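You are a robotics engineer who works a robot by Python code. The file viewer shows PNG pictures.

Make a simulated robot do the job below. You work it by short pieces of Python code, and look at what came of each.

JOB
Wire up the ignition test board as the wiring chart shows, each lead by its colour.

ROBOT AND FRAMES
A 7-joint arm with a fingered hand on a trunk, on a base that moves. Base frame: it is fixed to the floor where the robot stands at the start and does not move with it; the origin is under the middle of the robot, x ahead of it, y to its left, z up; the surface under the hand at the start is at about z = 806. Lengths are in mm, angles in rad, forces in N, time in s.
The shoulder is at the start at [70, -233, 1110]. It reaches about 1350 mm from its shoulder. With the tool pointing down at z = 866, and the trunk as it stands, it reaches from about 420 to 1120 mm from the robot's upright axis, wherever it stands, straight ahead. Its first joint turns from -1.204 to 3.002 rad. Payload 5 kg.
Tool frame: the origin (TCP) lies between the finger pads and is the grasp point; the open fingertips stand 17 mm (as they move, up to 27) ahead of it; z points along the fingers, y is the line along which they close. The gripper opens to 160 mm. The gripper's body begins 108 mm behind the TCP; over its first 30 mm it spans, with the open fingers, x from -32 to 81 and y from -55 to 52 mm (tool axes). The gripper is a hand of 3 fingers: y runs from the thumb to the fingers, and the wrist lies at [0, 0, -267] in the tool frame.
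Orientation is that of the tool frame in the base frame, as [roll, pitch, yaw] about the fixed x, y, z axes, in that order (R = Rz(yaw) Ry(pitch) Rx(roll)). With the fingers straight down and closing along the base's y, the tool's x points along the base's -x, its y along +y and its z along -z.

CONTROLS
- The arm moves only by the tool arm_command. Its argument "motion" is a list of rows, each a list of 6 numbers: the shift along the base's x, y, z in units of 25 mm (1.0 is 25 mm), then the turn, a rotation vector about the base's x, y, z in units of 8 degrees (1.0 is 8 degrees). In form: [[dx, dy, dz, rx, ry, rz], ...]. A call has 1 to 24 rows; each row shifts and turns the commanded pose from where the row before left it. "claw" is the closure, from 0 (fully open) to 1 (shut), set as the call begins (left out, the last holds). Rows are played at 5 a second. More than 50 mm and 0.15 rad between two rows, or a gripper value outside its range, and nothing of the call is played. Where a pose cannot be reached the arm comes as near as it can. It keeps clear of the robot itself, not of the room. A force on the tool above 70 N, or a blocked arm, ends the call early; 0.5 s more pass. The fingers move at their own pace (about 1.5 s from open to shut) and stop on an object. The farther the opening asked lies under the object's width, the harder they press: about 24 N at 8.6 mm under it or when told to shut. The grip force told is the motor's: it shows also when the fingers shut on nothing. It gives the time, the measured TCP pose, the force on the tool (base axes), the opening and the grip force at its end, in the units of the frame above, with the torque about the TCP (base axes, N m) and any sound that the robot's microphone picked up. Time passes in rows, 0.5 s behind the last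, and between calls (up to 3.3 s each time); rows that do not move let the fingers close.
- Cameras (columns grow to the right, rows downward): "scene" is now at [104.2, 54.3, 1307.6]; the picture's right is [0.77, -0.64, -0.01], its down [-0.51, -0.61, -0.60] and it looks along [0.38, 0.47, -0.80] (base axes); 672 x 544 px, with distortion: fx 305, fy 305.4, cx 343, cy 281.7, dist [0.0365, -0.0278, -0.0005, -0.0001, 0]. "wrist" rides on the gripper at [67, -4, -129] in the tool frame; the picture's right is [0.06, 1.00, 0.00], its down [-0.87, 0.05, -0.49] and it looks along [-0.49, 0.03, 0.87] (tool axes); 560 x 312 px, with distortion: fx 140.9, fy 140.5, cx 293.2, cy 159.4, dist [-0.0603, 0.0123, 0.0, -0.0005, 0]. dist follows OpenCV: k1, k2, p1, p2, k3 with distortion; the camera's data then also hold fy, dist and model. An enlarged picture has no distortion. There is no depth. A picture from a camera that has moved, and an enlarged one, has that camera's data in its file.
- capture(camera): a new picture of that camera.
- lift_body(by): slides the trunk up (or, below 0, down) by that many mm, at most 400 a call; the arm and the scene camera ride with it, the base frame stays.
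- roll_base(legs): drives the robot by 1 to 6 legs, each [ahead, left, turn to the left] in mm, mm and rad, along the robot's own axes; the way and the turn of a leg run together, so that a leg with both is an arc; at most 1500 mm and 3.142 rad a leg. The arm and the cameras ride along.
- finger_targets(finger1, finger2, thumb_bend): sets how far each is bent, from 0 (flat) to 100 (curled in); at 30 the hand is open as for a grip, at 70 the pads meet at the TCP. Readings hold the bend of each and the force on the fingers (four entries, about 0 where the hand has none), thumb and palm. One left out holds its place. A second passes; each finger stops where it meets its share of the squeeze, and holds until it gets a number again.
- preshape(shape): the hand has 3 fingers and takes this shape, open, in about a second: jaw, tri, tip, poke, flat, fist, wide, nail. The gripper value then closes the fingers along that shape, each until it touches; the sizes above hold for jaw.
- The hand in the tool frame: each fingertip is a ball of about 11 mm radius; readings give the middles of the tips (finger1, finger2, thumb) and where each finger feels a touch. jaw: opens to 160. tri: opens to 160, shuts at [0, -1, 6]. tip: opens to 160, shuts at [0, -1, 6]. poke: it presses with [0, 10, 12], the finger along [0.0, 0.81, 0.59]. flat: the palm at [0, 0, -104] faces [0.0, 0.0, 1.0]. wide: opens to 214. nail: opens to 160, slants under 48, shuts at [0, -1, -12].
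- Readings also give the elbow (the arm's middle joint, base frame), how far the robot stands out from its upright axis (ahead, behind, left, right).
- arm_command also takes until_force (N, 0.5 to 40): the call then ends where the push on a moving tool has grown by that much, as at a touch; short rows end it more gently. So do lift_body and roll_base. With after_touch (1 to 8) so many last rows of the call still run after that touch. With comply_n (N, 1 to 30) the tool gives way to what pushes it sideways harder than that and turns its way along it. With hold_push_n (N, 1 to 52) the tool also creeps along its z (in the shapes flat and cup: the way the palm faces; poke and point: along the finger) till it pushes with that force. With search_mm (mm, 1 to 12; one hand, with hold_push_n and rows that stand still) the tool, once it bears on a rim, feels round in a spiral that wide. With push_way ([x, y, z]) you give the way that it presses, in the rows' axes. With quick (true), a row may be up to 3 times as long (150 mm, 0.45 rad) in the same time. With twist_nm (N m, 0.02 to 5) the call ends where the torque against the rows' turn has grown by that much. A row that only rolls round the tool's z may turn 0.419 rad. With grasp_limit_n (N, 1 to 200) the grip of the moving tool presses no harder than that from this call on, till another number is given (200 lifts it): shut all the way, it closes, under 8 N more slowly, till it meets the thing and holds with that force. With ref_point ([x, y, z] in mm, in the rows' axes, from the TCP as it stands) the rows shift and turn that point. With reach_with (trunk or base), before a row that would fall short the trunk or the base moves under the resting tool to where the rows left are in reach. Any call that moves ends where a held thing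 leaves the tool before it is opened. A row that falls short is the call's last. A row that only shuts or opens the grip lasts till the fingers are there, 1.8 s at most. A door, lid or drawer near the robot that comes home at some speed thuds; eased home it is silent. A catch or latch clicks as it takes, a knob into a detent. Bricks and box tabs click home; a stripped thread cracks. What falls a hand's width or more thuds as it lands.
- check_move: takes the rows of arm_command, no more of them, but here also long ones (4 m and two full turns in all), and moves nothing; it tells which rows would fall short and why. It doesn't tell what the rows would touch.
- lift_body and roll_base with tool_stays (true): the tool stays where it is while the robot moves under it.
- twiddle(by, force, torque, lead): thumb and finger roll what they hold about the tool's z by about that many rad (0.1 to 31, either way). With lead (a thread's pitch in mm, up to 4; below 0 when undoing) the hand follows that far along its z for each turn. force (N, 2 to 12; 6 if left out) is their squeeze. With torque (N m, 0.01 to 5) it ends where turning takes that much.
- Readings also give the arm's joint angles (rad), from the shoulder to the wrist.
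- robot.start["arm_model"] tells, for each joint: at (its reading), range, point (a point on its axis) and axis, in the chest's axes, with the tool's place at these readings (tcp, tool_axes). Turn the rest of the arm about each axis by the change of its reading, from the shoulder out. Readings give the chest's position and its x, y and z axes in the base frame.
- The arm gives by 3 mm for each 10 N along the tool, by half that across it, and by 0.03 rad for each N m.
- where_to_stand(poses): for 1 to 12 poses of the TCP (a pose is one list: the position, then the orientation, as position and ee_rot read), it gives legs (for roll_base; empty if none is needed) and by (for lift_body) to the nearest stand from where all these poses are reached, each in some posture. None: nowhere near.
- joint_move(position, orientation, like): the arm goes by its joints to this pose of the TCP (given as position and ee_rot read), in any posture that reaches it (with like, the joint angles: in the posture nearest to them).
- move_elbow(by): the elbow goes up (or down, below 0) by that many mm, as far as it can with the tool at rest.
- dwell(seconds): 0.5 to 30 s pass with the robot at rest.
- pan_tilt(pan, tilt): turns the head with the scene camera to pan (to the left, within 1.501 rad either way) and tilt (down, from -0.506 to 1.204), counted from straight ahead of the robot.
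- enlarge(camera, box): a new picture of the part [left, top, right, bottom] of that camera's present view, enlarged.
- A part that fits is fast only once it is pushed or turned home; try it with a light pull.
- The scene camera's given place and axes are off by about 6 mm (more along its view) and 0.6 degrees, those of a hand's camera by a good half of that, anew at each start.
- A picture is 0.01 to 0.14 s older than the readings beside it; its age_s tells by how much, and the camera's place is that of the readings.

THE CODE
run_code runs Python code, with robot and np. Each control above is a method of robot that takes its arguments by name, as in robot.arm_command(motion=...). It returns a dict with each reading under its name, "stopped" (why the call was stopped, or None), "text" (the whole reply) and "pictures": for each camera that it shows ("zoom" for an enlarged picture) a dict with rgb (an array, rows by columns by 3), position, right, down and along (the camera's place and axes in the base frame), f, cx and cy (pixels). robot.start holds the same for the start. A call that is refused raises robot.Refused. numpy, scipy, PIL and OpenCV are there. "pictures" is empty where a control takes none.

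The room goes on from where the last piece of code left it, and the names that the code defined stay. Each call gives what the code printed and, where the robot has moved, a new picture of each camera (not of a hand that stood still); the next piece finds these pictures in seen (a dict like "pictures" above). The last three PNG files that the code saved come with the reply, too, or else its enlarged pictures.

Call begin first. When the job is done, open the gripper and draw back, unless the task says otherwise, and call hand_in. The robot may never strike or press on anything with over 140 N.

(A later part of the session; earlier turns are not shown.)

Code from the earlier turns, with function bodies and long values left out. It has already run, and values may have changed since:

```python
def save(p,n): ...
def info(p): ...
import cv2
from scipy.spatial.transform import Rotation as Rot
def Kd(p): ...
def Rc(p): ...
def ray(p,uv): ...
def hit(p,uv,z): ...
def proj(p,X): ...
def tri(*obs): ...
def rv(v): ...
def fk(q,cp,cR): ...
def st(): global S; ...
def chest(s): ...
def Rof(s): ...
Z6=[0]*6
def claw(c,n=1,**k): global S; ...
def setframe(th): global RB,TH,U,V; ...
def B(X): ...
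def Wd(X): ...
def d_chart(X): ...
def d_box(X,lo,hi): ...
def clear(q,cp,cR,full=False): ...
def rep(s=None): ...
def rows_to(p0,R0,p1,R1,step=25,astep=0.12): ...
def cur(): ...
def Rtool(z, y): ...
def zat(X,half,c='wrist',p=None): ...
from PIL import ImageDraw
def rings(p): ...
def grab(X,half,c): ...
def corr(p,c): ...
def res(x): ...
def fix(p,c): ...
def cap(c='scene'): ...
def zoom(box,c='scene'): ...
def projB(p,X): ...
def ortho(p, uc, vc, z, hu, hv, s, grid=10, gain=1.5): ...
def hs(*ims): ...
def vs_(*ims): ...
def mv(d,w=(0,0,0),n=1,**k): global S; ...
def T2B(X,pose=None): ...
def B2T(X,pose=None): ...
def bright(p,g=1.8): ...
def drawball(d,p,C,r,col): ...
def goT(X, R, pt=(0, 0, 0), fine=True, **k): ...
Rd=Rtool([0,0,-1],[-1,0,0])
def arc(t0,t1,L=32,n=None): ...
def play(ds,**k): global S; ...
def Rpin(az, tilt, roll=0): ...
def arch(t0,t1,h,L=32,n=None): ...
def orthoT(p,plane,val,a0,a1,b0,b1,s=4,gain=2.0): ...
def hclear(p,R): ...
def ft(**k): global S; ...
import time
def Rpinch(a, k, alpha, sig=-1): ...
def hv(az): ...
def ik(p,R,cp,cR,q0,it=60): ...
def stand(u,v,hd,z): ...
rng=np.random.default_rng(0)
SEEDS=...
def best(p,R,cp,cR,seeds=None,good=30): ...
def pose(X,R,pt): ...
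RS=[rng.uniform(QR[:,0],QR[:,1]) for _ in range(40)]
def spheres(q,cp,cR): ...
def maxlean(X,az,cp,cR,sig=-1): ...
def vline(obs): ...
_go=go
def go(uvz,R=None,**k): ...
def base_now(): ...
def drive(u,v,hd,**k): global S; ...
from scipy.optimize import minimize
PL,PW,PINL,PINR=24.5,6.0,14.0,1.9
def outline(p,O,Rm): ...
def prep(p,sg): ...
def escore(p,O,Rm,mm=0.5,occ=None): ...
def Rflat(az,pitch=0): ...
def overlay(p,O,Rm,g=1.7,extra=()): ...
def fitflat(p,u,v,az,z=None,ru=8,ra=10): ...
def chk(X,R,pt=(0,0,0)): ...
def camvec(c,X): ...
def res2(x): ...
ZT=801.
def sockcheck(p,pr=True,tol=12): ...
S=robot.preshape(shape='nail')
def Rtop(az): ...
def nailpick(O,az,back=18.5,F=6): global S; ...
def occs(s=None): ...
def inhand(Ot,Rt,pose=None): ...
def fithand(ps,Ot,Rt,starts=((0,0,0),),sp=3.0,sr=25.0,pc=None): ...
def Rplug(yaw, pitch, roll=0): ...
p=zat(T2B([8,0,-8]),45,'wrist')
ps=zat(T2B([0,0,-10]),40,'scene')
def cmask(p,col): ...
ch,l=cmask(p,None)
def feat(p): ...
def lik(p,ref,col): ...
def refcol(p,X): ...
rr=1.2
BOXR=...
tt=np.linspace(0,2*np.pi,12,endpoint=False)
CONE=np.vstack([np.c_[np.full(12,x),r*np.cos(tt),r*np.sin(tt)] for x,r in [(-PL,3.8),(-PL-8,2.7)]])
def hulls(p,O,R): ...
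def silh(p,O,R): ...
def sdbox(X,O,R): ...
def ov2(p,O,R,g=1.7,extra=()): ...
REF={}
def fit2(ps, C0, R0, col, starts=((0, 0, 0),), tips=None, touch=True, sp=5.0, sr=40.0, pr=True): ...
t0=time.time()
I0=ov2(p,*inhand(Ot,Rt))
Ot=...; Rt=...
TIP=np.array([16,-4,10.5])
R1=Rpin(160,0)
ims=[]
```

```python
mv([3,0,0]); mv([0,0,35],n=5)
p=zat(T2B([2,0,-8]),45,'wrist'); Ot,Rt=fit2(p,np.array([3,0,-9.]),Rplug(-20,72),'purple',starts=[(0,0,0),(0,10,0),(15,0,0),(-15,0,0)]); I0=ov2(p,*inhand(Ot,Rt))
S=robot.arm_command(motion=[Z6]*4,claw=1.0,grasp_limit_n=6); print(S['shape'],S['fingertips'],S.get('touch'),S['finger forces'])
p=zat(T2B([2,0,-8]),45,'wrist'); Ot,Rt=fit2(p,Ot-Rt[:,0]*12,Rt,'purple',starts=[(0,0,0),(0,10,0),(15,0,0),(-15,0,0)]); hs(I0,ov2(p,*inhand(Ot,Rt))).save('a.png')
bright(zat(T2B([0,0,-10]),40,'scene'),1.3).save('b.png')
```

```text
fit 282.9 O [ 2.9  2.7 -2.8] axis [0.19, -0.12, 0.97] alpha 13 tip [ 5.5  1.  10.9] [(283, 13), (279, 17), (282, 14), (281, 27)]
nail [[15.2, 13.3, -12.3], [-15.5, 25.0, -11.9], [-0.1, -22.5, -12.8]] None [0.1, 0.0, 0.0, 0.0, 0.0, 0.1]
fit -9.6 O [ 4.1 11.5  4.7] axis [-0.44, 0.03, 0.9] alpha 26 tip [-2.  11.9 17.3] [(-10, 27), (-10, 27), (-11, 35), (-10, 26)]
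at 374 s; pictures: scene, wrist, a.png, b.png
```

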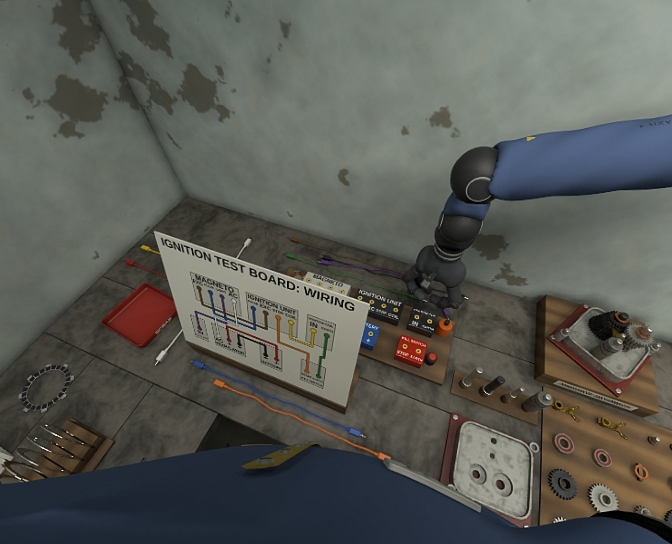

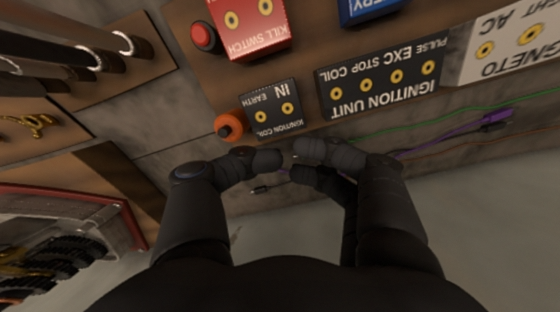

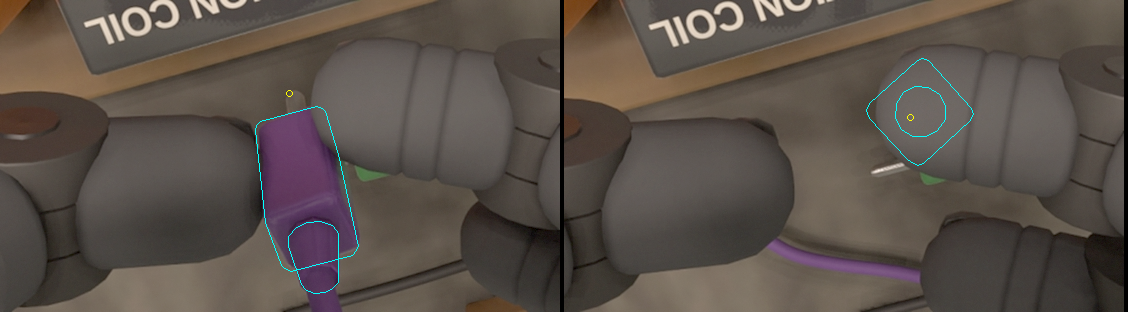

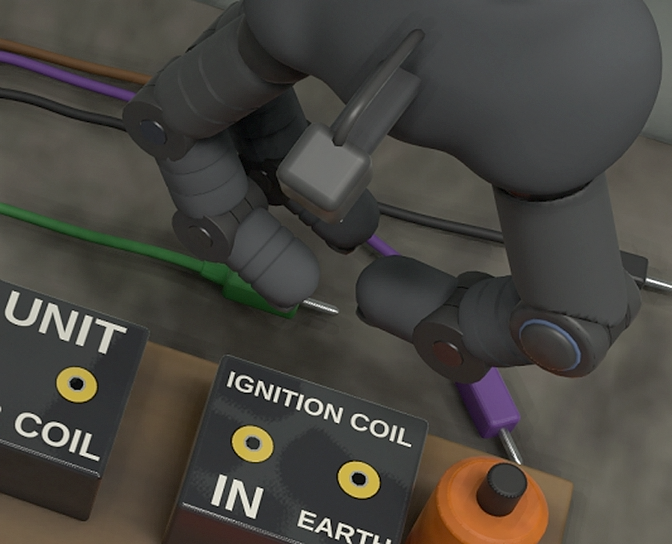

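```python
claw(0.7,2); mv([20,0,40],n=4); go([630,130,960],Rd,step=15,astep=0.1); rep()
def top(uc,vc,hu,hv_,s=3,z=None,grid=20,c='wrist'):
    z=ZT+6 if z is None else z; p0=cap(c)
    uv=projB(p0,[[uc+a*hu,vc+b*hv_,z] for a in(-1,1) for b in(-1,1)]); h,w=p0['rgb'].shape[:2]
    lo=np.clip(uv.min(0),0,[w,h]); hi=np.clip(uv.max(0),0,[w,h]); p=zoom([*lo,*hi],c); return ortho(p,uc,vc,z,hu,hv_,s,grid),p
I,p=top(645,170,90,150); I.save('a.png')
```

```text
t 381.2 uvz [628.5 130.  960.8] F [-0.6 -0.5 -0.3] w 47.9 g 0.1 stop None q [1.883, 0.628, -2.101, 2.115, -1.152, 0.04, 0.035] elb [ 587.4 -255.4 1494.3] {'wall': (44, 'hand')}
at 381 s; pictures: scene, wrist, a.png
```

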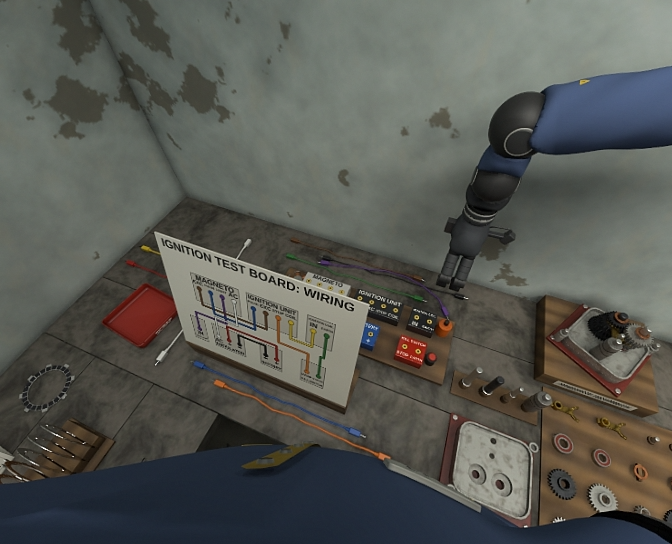

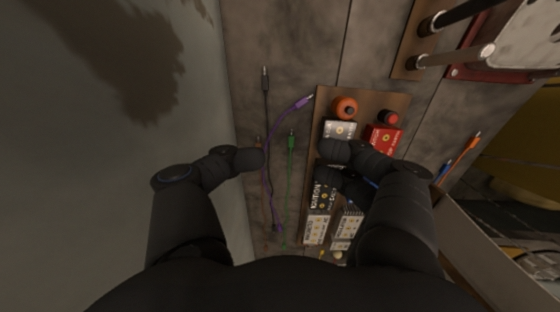

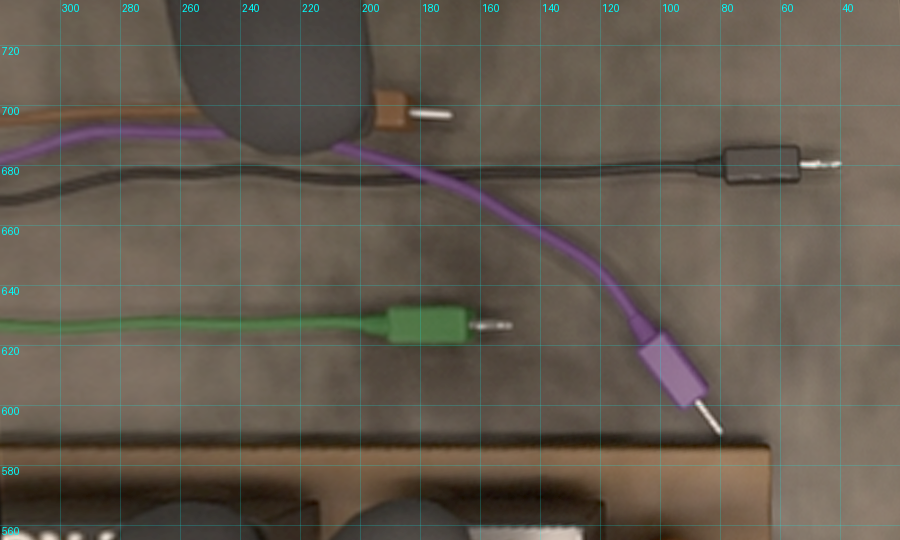

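```python
O,az,sc=fitflat(p,602,88,-145); print(O,az,sc)
G=O-hv(az)*14; G[2]=ZT+10.5; R=Rpin(20,0); P=np.array([0,-0.8,-12.])
claw(0.84,2)
goT([620,100,920],Rpin(-35,0),P,step=20); goT(G+[0,0,50],R,P,step=20); rep()
goT(G+[0,0,12],R,P,step=10); mv([0,0,-17],n=10,until_force=2); print('down',T2B(P)-G,bool(S['stopped']))
bright(zat(T2B([0,0,-8]),70,'wrist')).save('a.png')
```

```text
[601.9  87.1 807. ] -142.54502149543356 51.09130616997083
t 387.8 uvz [613.1  93.3 849.5] F [0.7 0.9 0.4] w 26.0 g 0.1 stop None q [1.728, 0.677, -2.154, 2.093, -1.089, -0.131, -1.96] elb [ 590.4 -278.8 1412.5] {'wall': (51, 'hand'), 'top': (75, 'hand')}
down [0.  1.3 2.8] True
at 392 s; pictures: scene, wrist, a.png
```

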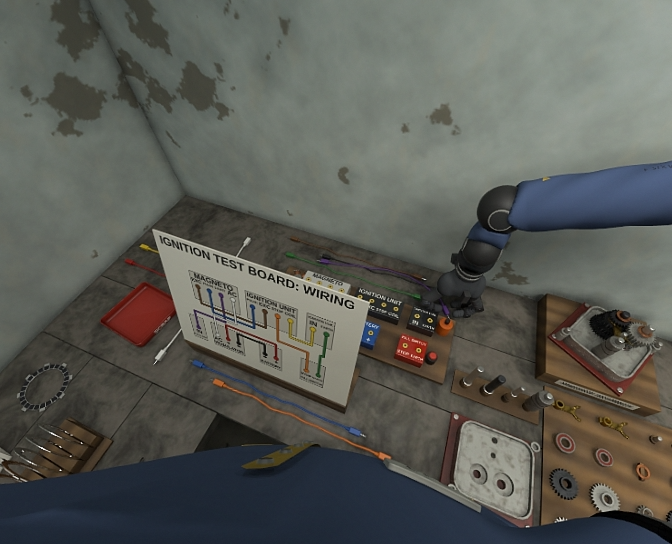

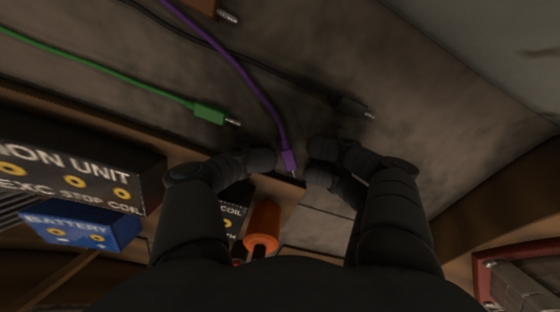

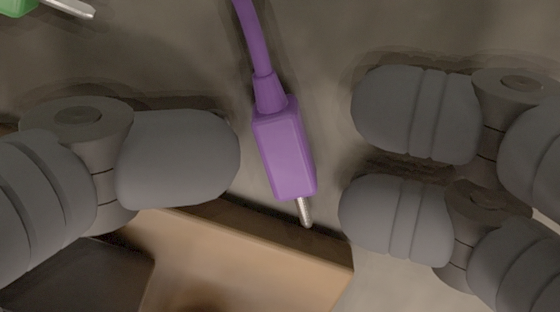

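```python
mv([4,-2,1]); mv([0,0,-7],n=5,until_force=2); print('down',T2B(P)-G,bool(S['stopped']))
S=robot.arm_command(motion=[Z6]*4,claw=1.0,grasp_limit_n=6,hold_push_n=3); print('shut',S['width'],S.get('touch'),S['finger forces'])
mv([3,0,24],n=3); print(S['width'],S['stopped'])
goT([630,10,835],Rpin(90,0),P,step=12,astep=0.1); print(S['width'],S['stopped'])
goT([630,10,818],Rpin(90,0),P,step=8); mv([0,0,-10],n=6,until_force=2); print(T2B(P))
claw(0.84,2); mv([0,0,60],n=4)
goT([630,20,900],Rpin(0,0),P,step=20); goT([630,20,900],Rd,P,step=20)
I,p=top(645,60,90,130); I.save('a.png')
```

```text
down [ 3.2 -2.9  0.8] True
shut 8.0 [[12.8, 6.4, -9.5], [-15.5, 8.3, -8.4], [0.1, -8.7, -12.9]] [2.9, 4.2, 0.0, 0.1, 5.1, 0.0]
7.6 None
t 402.0 uvz [628.6  27.4 823.4] F [-0.7  0.7 -0.2] w 7.6 g 5.7 stop None q [1.929, 0.602, -2.557, 2.075, -0.764, -0.08, -3.005] elb [ 586.4 -252.2 1497.5] {'wall': (42, 'hand'), 'top': (51, 'hand'), 'shafts': (102, 'hand')}
Traceback (most recent call last):
  File "code58", line 5, in <module>
    goT([630,10,835],Rpin(90,0),P,step=12,astep=0.1); print(S['width'],S['stopped'])
    ~~~^^^^^^^^^^^^^^^^^^^^^^^^^^^^^^^^^^^^^^^^^^^^^
  File "code22", line 7, in goT
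    go(tgt,R,**k)
    ~~^^^^^^^^^^^
  File "code37", line 7, in go
    if e>7 or a>0.05: rep(); raise Exception(f'fell short {e:.0f} mm {a:.2f} rad')
                             ^^^^^^^^^^^^^^^^^^^^^^^^^^^^^^^^^^^^^^^^^^^^^^^^^^^^^
Exception: fell short 18 mm 0.24 rad
at 402 s; pictures: scene, wrist
```

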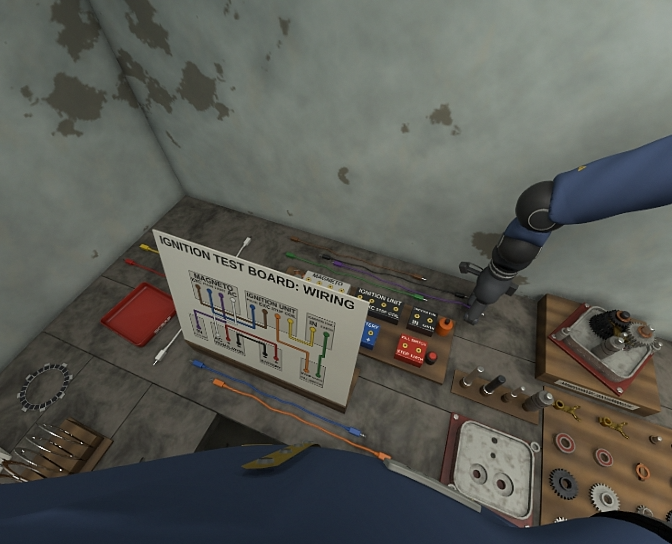

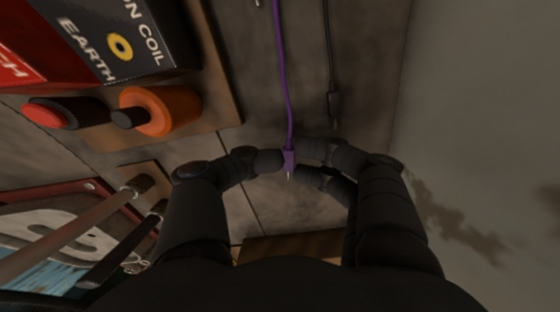

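```python
goT([625,10,818],Rpin(72,0),P,step=8); mv([0,0,-10],n=6,until_force=2); print(T2B(P))
claw(0.84,2); mv([0,0,60],n=4)
goT([625,20,900],Rpin(0,0),P,step=20); goT([625,20,900],Rd,P,step=20)
I,p=top(645,60,90,130); I.save('a.png')
```

```text
[625.8  10.8 810.6]
at 414 s; pictures: scene, wrist, a.png
```

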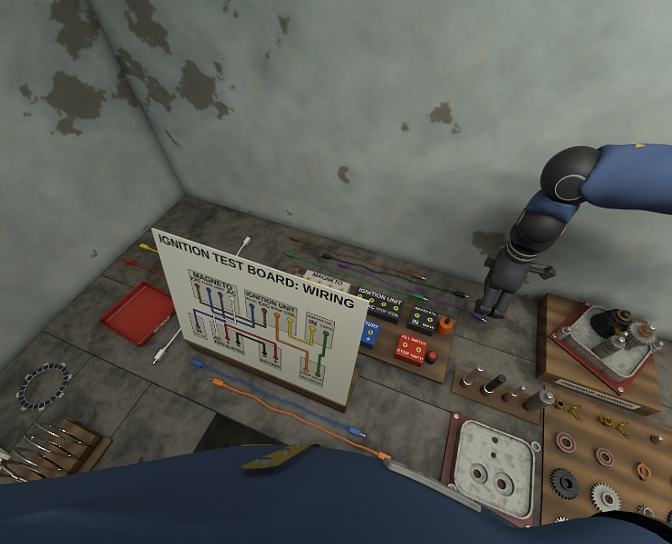

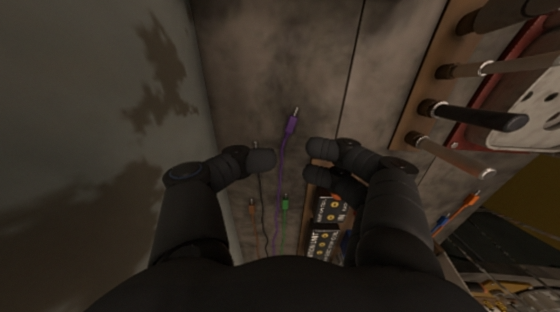

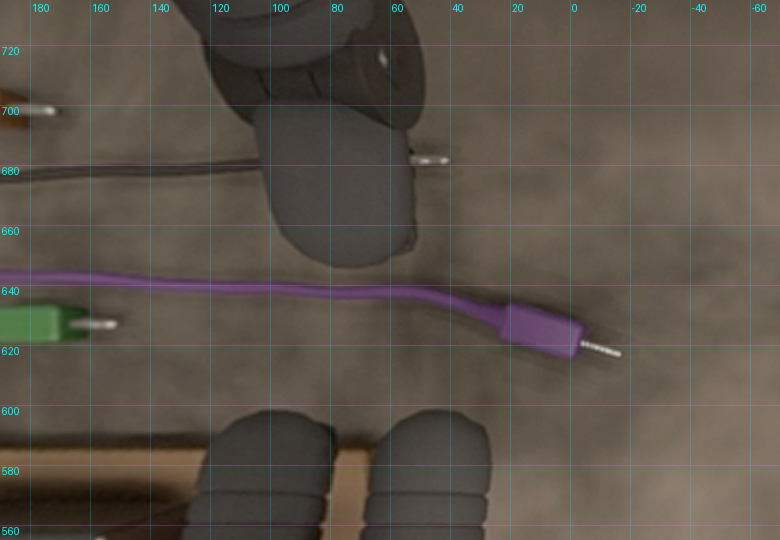

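```python
O,az,sc=fitflat(p,621,-3,-108); print(O,az,sc)
T={'hang':pose([560,700,1280],Rpin(-90,0),P),'L90':pose([560,700,812],Rpin(110,0),P),'L60':pose([560,700,812],Rpin(60,0),P),'green':pose([631,590,812],Rpin(90,0),P),'white':pose([626,752,812],Rpin(0,0),P),'yel':pose([485,630,812],Rpin(-90,0),P),
'piv':pose([600,430,845],Rpin(165,25),P),'pivR':pose([600,150,845],Rpin(165,25),P),'lamp':pose([450,514,865],Rpin(-90,15),P),'mexc':pose([541,484,865],Rpin(-90,15),P),'R':pose([600,0,812],Rpin(-90,0),P),'kearth':pose([449,142,865],Rpin(-90,15),P)}
print(list(T))
for (u,v,hd) in [(-29,180,10),(-29,220,20),(-29,220,30)]:
    for z in (1250,1400):
        cp,cR=stand(u,v,hd,z); print((u,v,hd,z),[best(*T[k],cp,cR,SEEDS+RS[:6],40)[0] for k in T])
```

```text
[621.4  -2.9 807. ] -106.28348259736158 52.167776784353364
['hang', 'L90', 'L60', 'green', 'white', 'yel', 'piv', 'pivR', 'lamp', 'mexc', 'R', 'kearth']
(-29, 180, 10, 1250) [-999, 25, 25, 26, -999, 25, 49, 49, 45, 71, 25, -999]
(-29, 180, 10, 1400) [110, -999, -999, 25, -999, 25, 49, 41, 42, 52, 25, 20]
(-29, 220, 20, 1250) [110, 25, 25, 25, 25, 25, 49, 43, 44, 74, 25, -999]
(-29, 220, 20, 1400) [110, 25, 25, 25, 25, 25, 49, 25, 48, 50, 25, 20]
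(-29, 220, 30, 1250) [110, 25, 25, 25, 25, 25, 49, -999, 46, 40, 25, -999]
(-29, 220, 30, 1400) [82, 25, 25, 25, 25, 25, 33, -2, 22, 23, 25, -999]
at 414 s; pictures: none, as the robot has not moved
```

```python
go([570,0,980]); S=robot.lift_body(by=1400-S['chest position'][2]); drive(-29,208,20); rep()
PT0=np.array([0,-0.8,-12.])
def nailpick(O,az,back=18.5,F=6,roll=2.5,look=True):
    global S
    if S['shape']!='nail' : S=robot.preshape(shape='nail')
    if abs(S['width']-25)>3: claw(0.84,2)
    R=Rpin(az,0,roll)
    if look:
        G=O-hv(az)*back; G[2]=ZT+10.5; goT(G+[0,0,45],R,PT0,step=20)
        p=zat(O-hv(az)*8,45,'wrist'); O,az,sc=fitflat(p,O[0],O[1],az,ru=4); print('plug',O,round(az,1),round(sc)); R=Rpin(az,0,roll)
        globals()['IMP']=overlay(p,O,Rflat(az))
    G=O-hv(az)*back; G[2]=ZT+10.5
    goT(G+[0,0,5],R,PT0,step=8); mv([0,0,-10],n=7,until_force=2); e=T2B(PT0)-G; print('down',e,bool(S['stopped']))
    if e[2]>2.5: raise Exception('stopped high')
    S=robot.arm_command(motion=[Z6]*4,claw=1.0,grasp_limit_n=F,hold_push_n=3); print('shut',S['width'],S.get('touch'),S['finger forces'])
    mv([0,0,32],n=4); print('up',S['width'],S.get('touch'),S['finger forces'],S['stopped'])
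nailpick(O,az,F=10)
hs(IMP,bright(zat(T2B([10,0,-10]),45,'wrist'))).save('a.png')
```

```text
(array([-26.2, 212.8]), np.float64(20.2439661836991)) None
t 418.6 uvz [ 593.3  136.4 1021.1] F [ 0.2 -0.4  0.8] w 25.8 g 0.0 stop None q [1.923, 0.925, -2.068, 2.314, -1.283, 0.012, -0.059] elb [ 594.  -267.1 1509.6] {'wall': (79, 'upper')}
plug [620.7  -1.3 807. ] -106.6 72
down [ 1.1 -0.7  1.4] True
shut 4.6 [[14.7, 4.1, -12.3], [-13.5, 2.8, -8.7], [2.5, -7.6, -9.9]] [5.8, 3.6, 0.1, 0.0, 11.5, 0.1]
up 4.6 [[14.2, 3.8, -11.8], [-13.8, 2.6, -7.4], [2.3, -6.8, -10.1]] [5.4, 3.0, 0.1, 0.0, 9.2, 0.0] None
at 430 s; pictures: scene, wrist, a.png
```

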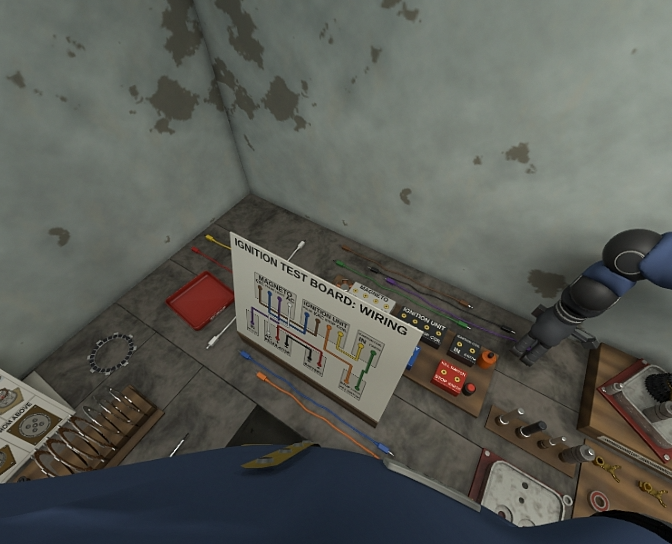

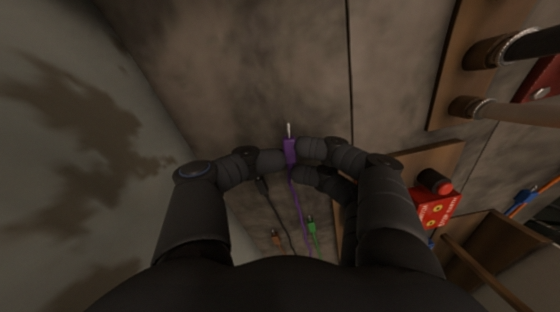

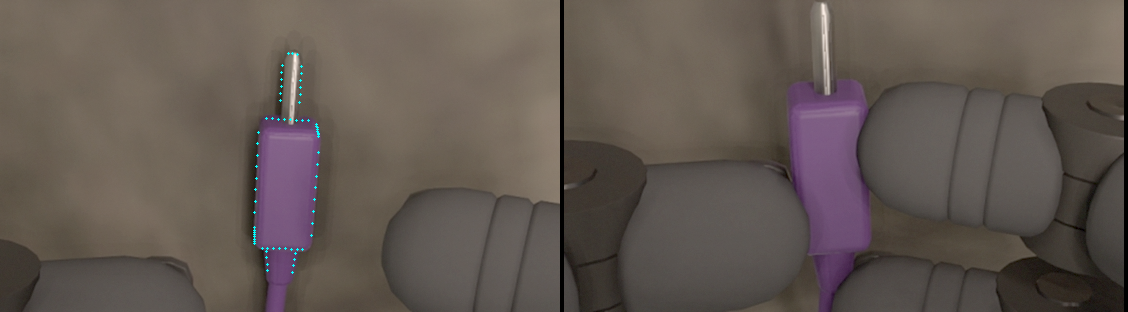

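```python
robot.pan_tilt(pan=0.1,tilt=0.75)
go([630,60,980],Rd,step=20); go([630,200,1130],step=20); go([630,380,1230],step=20); go([630,400,1310],step=15); st(); rep()
ps=zat([630,400,1000],170,'scene'); save(ps,'a.png')
```

```text
t 445.1 uvz [ 627.3  399.7 1313.4] F [-0.5  0.2  0.1] w 3.9 g 9.9 stop None q [2.344, 0.396, -2.028, 1.92, -1.211, 0.609, 0.25] elb [ 552.5  -24.9 1758. ] {'wall': (46, 'hand')}
at 445 s; pictures: scene, wrist, a.png
```

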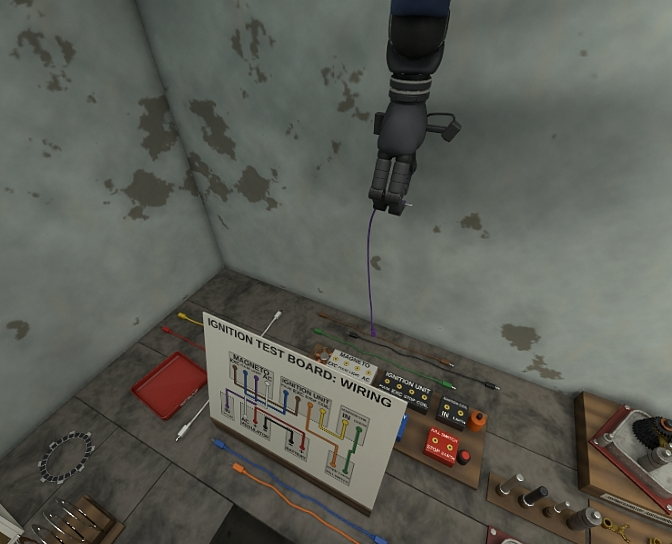

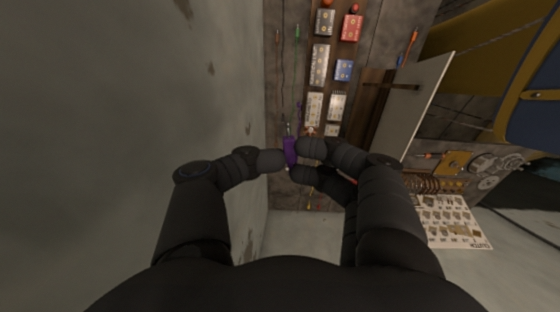

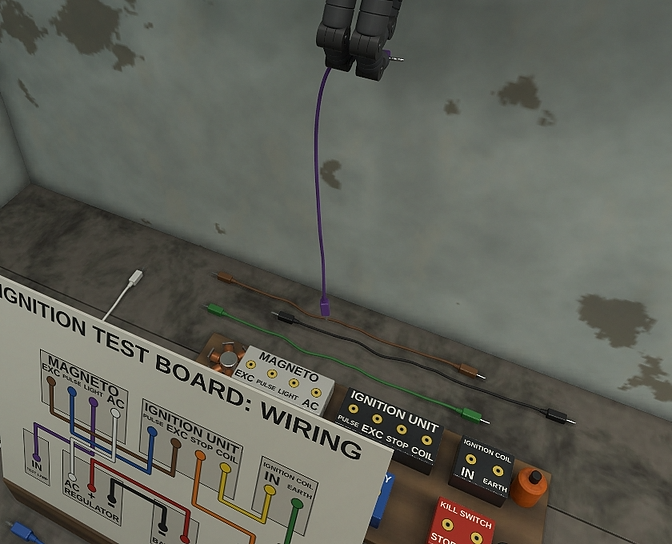

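```python
print(S['fingertips'],S.get('touch'),S['finger forces'],S['force'])
p=zat(T2B([10,0,-12]),45,'wrist'); ps=zat(T2B([0,0,-5]),30,'scene')
Ot,Rt=fit2([p,ps],np.array([6,-1,-9.]),Rplug(0,-25),'purple',starts=[(0,0,0),(0,15,0),(0,-15,0)])
hs(ov2(p,*inhand(Ot,Rt)),ov2(ps,*inhand(Ot,Rt))).save('a.png')
```

```text
[[15.3, 11.8, -10.8], [-14.9, 9.6, -11.6], [0.0, -16.2, -13.5]] [[13.7, 3.9, -11.4], [-11.9, 1.3, -5.1], [2.6, -6.9, -9.0]] [5.3, 4.2, 0.1, 0.0, 8.7, 0.0] [-0.5, 0.1, 0.1]
fit 263.2 O [20.8 -3.2 -8.1] axis [1.0, -0.08, -0.04] alpha 92 tip [34.8 -4.4 -8.7] [(263, 91), (263, 91), (263, 92)]
at 449 s; pictures: a.png
```

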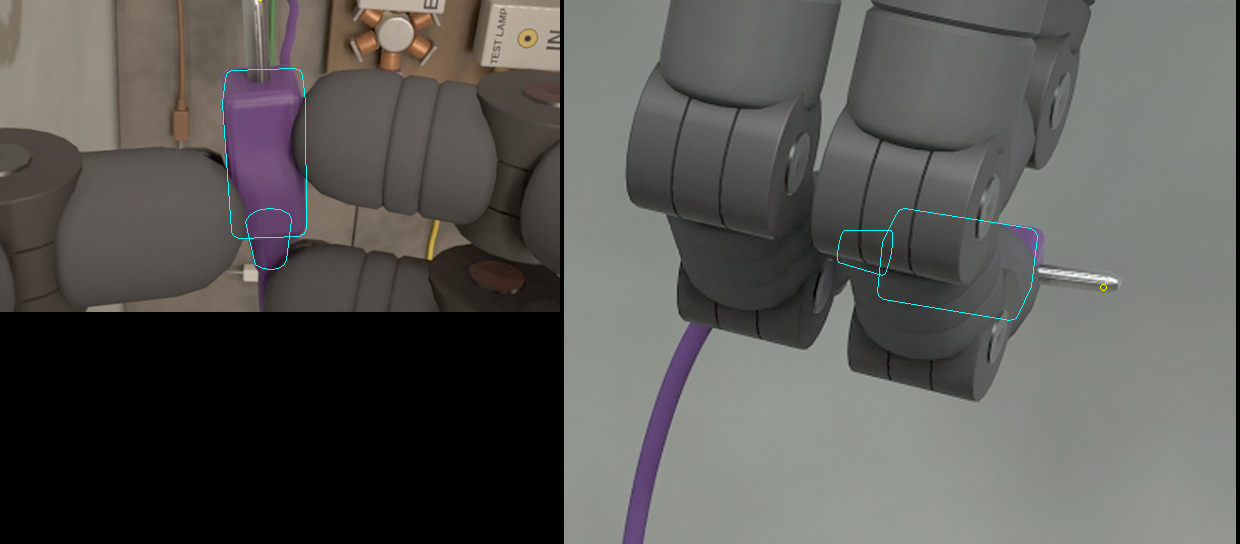

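```python
go([620,660,1310],step=15,grasp_limit_n=6); go([555,670,1300],step=10); S=robot.dwell(seconds=1.5); rep()
go([555,670,1250],step=8); go([565,645,1200],step=8); go([590,580,1110],step=12); go([625,500,1000],step=15); rep()
I,p=top(560,660,130,150,s=2.5); I.save('a.png')
```

```text
t 460.8 uvz [ 556.   671.1 1297.8] F [-0.4  0.2  0.7] w 3.1 g 5.3 stop None q [2.238, -0.061, -1.934, 1.517, -1.203, 0.675, 0.363] elb [ 518.9  234.6 1734.5] {'wall': (118, 'hand')}
t 469.4 uvz [ 626.3  500.4 1000.9] F [-0.1 -0.9  0. ] w 3.1 g 5.9 stop None q [1.932, 0.185, -2.155, 1.808, -0.997, 0.222, 0.365] elb [ 642.6  130.7 1580.4] {'wall': (32, 'upper')}
at 470 s; pictures: scene, wrist, a.png
```

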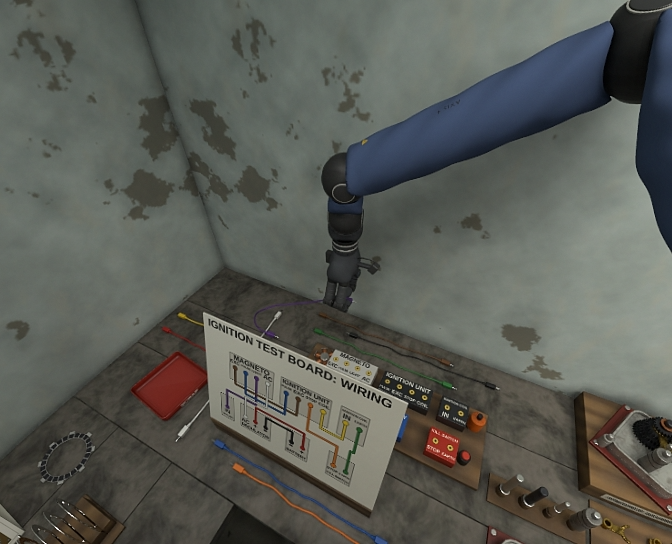

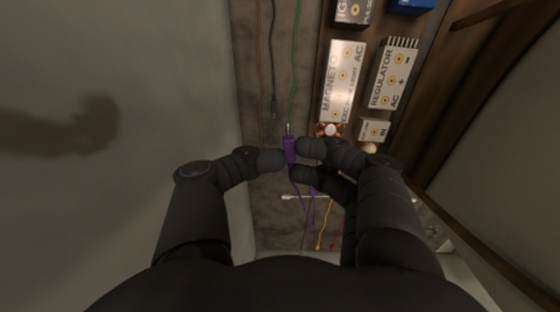

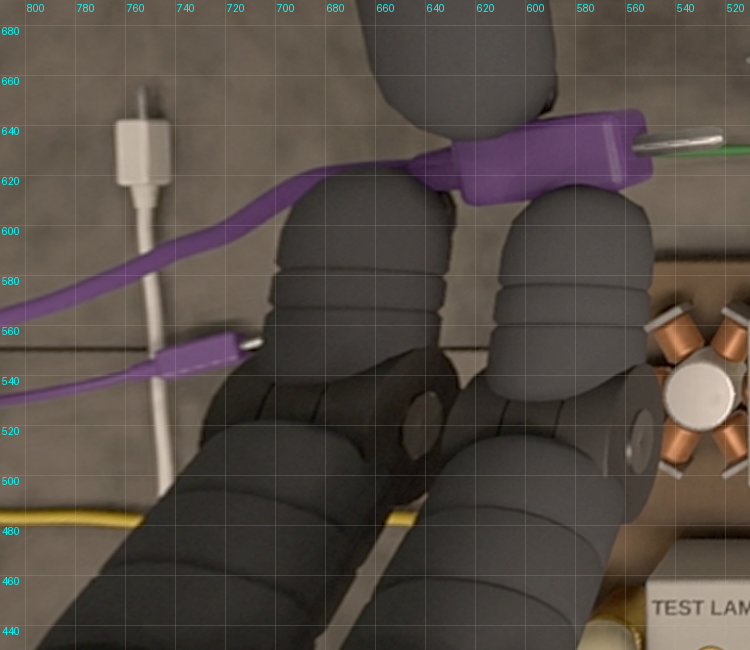

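```python
go([630,380,900],step=15); go([630,255,880],step=8); rep()
robot.pan_tilt(pan=0.2,tilt=0.9); st()
ps=zat([600,560,820],90,'scene'); save(ps,'a.png')
I,p=top(570,650,110,150,s=2); I.save('b.png')
```

```text
STOPPED stopped in row 11: the arm was blocked; the commanded pose is now the measured one
STOPPED stopped in row 7: the arm was blocked; the commanded pose is now the measured one
t 474.0 uvz [629.1 362.2 905.9] F [ 0.   0.7 -0.7] w 3.1 g 6.0 stop stopped in row 7: the arm was blocked; the commanded pose is now the measured one q [1.819, 0.398, -2.229, 1.957, -0.974, 0.005, 0.265] elb [ 674.1   16.  1510. ] {'wall': (3, 'upper')}
at 476 s; pictures: scene, wrist, a.png, b.png
```

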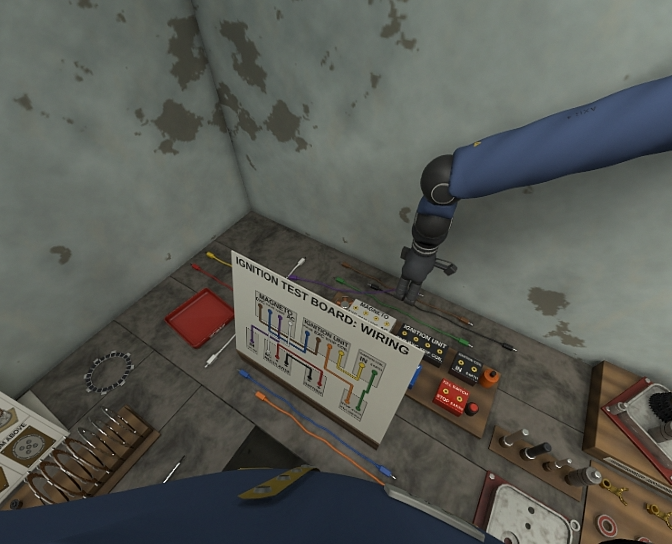

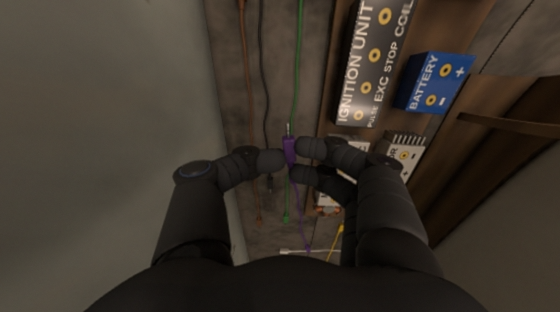

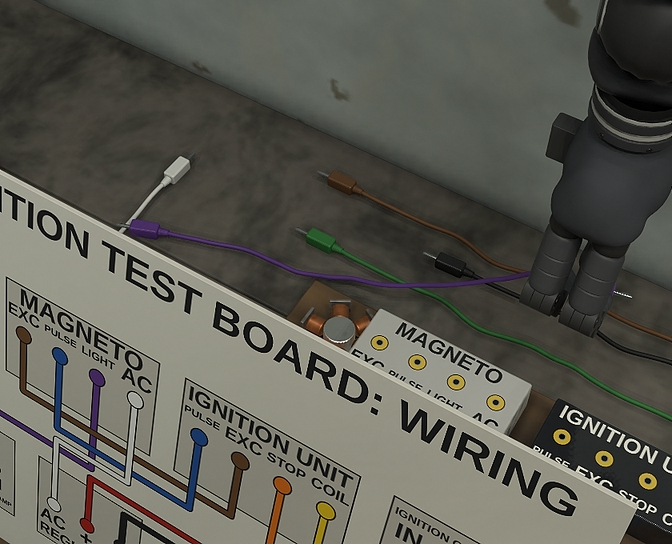

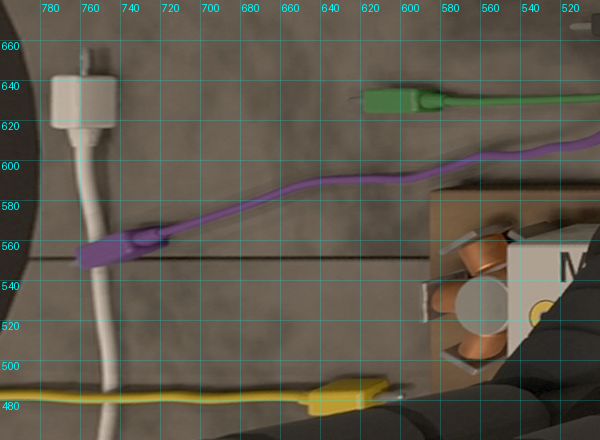

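```python
drive(-82,212,20.2,tool_stays=True); rep()
p_,R_,pts,_=fk(S['joint angles'],*chest(S)); print('shoulder',B(pts[1]))
def go(uvz,R=None,**k):
    _go(uvz,R,**k)
    if S['stopped'] and 'until_force' not in k: rep(); raise Exception('stopped')
    if not S['stopped']:
        e=np.linalg.norm(B(S['position'])-np.array(uvz,float)); a=0 if R is None else np.linalg.norm(Rot.from_matrix(R@Rof(S).T).as_rotvec())
        if e>7 or a>0.05: rep(); raise Exception(f'fell short {e:.0f} mm {a:.2f} rad')
    return S
print(S['width'],S.get('touch'))
```

```text
(array([-80.3, 211.3]), np.float64(20.186670404186017)) None
t 477.4 uvz [629.9 361.1 905.4] F [ 0.3  0.2 -0.5] w 3.1 g 6.4 stop None q [1.813, 0.412, -2.232, 1.843, -0.976, 0.061, 0.159] elb [ 617.4    7.1 1505.2] {'wall': (41, 'hand')}
shoulder [  68.1   15.  1403.5]
3.1 [[14.7, 3.5, -12.3], [-11.8, 2.0, -4.0], [2.4, -8.0, -10.5]]
at 477 s; pictures: scene, wrist
```

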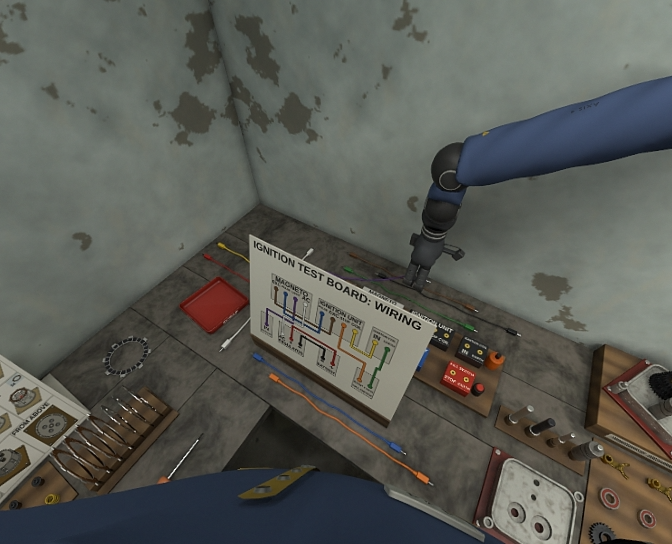

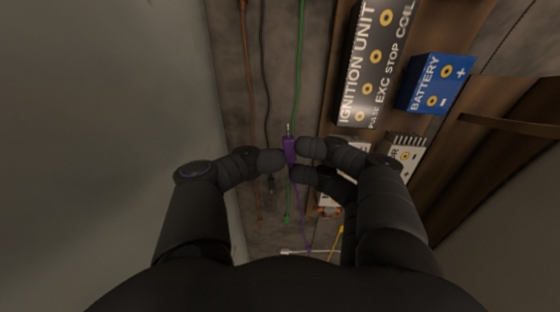

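```python
go([630,285,900],step=8); rep()
I,p=top(570,650,110,150,s=1.5)
p=zat(T2B([10,0,-10]),45,'wrist'); ps=zat(T2B([5,0,-5]),30,'scene'); print(S.get('touch'))
Ot,Rt=fit2([p,ps],np.array([6,-1,-7.]),Rplug(0,-15),'purple',starts=[(0,0,0),(0,15,0),(0,-15,0)])
hs(vs_(ov2(p,*inhand(Ot,Rt)),I),ov2(ps,*inhand(Ot,Rt))).save('a.png')
```

```text
t 479.7 uvz [629.1 281.6 900.7] F [ 0.3 -0.7  0.8] w 3.1 g 5.7 stop None q [1.768, 0.574, -2.185, 1.922, -1.042, -0.021, 0.073] elb [ 616.2  -80.9 1479. ] {'wall': (42, 'hand')}
[[13.8, 3.6, -12.2], [-11.1, 2.1, -4.0], [2.1, -7.3, -9.4]]
fit 231.6 O [13.1 -4.9  6.2] axis [0.79, -0.13, 0.6] alpha 53 tip [24.1 -6.8 14.6] [(231, 54), (214, 71), (232, 53)]
at 480 s; pictures: scene, wrist, a.png
```

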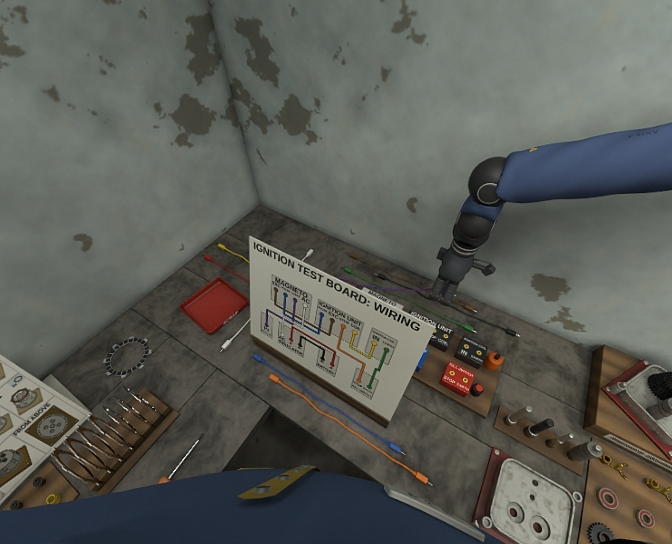

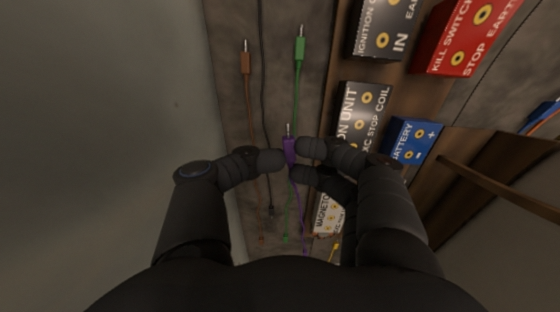

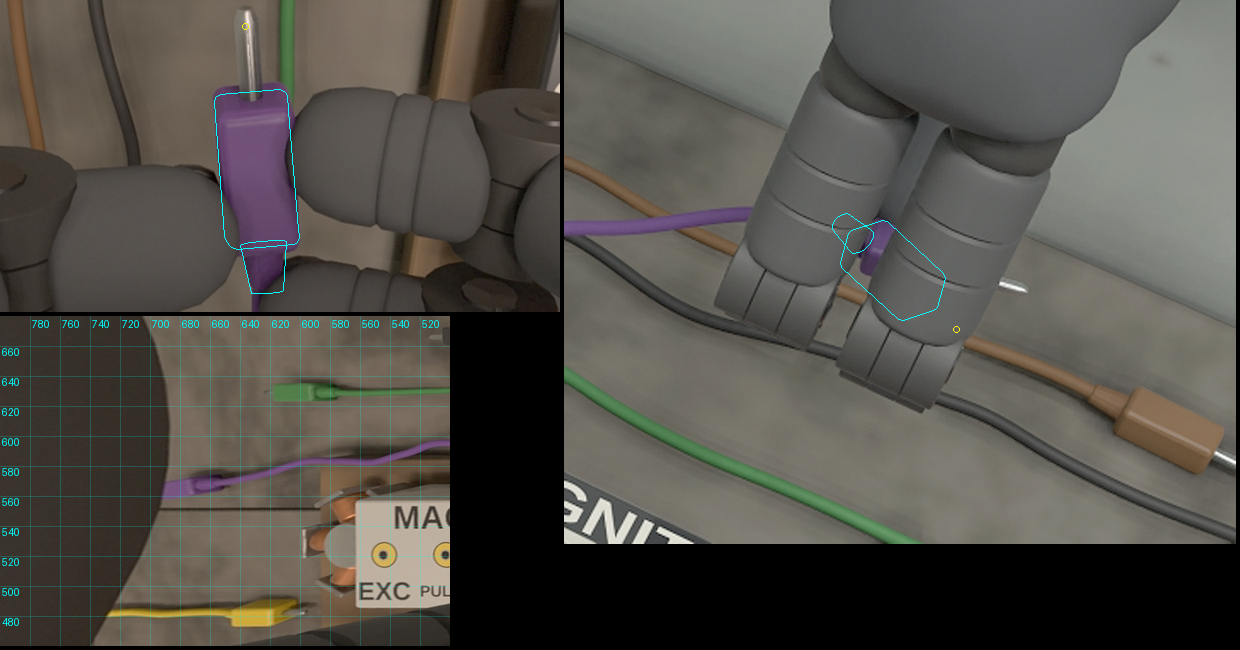

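```python
X,r=tri((p,(247,7)),(ps,(463,290))); print(B2T(B(X)),r)
goT([556,277,875],Rd,PT0,step=12); mv([0,0,-20],n=12,until_force=2.5); print(T2B(PT0),S['stopped'])
S=robot.arm_command(motion=[Z6]*4,hold_push_n=3,grasp_limit_n=4); print(T2B(PT0),S['width'],S.get('touch'),S['finger forces'])
mv([0,0,24],n=3); print(S['width'],S.get('touch'),S['finger forces'])
goT([610,350,885],Rd,PT0,step=15)
p=zat(T2B([10,0,-10]),45,'wrist'); ps=zat(T2B([5,0,-5]),30,'scene'); hs(bright(p),bright(ps,1.3)).save('a.png')
```

```text
[ 33.8  -6.  -12.2] [0.2 0.2]
[556.7 277.8 857.5] stopped in row 12: the force on the tool changed by as much as was asked; the commanded pose now lies on the row's line, as far along as the tool got
[555.9 278.4 858.5] 4.0 [[13.4, 3.7, -12.5], [-12.3, 2.4, -5.8], [0.9, -7.3, -12.3]] [3.7, 3.4, 0.0, 0.1, 6.0, 0.0]
4.0 [[14.1, 3.8, -12.4], [-11.7, 1.2, -4.1], [2.3, -6.2, -10.2]] [3.8, 2.4, 0.0, 0.0, 5.6, 0.1]
at 489 s; pictures: scene, wrist, a.png
```

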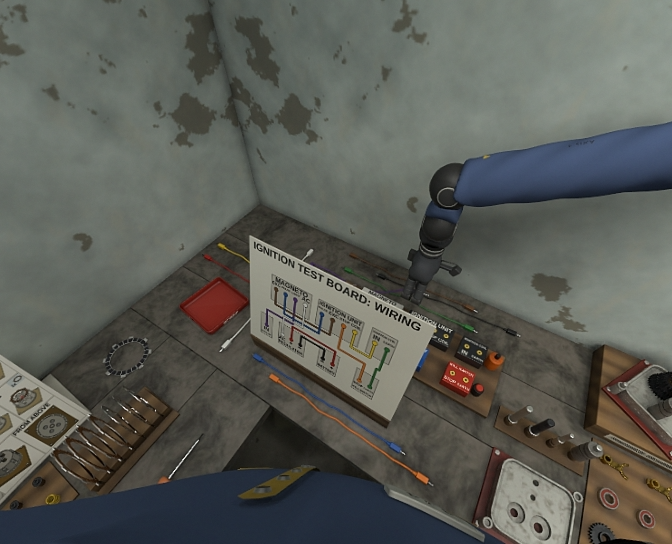

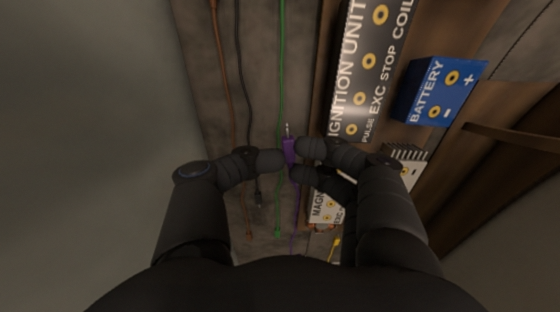

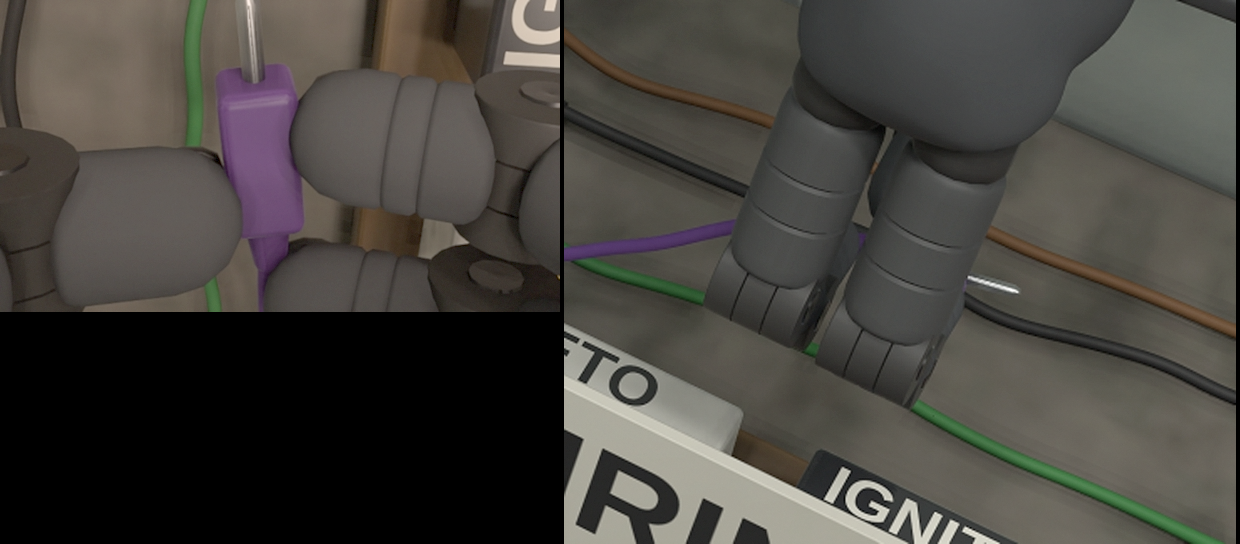

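```python
R1=Rpin(180,0)
goT([564,290,880],R1,PT0,step=12,astep=0.1); goT([564,290,863],R1,PT0,step=8); mv([0,0,-8],n=6,until_force=2); print(T2B(PT0),bool(S['stopped']))
ft(finger2=58); print(B(S['force']))
I0=bright(zat(T2B([10,0,-10]),45,'wrist'))
mv([0,0,18],n=3); print(S['fingertips'],S.get('touch'),S['finger forces'],S['stopped'])
p=zat(T2B([12,0,-10]),45,'wrist'); hs(I0,bright(p)).save('a.png')
```

```text
[562.4 289.9 858.6] True
{'finger2': 58} fingers [74.0, 72.0, 59.0] [[15.2, 11.9, -11.7], [-15.2, 14.9, -8.3], [0.5, -17.2, -13.1]] [2.8, 0.0, 0.0, 0.0, 3.0, 0.0] 2.9 [[12.8, 2.3, -13.2], None, [2.7, -7.4, -10.6]]
[-0.1  0.2  0.2]
[[14.3, 11.2, -11.9], [-15.2, 17.1, -6.7], [-0.4, -16.1, -13.7]] [[11.9, 3.2, -12.1], None, [4.4, -7.2, -11.4]] [2.5, 0.0, 0.0, 0.0, 2.5, 0.1] None
at 499 s; pictures: scene, wrist, a.png
```

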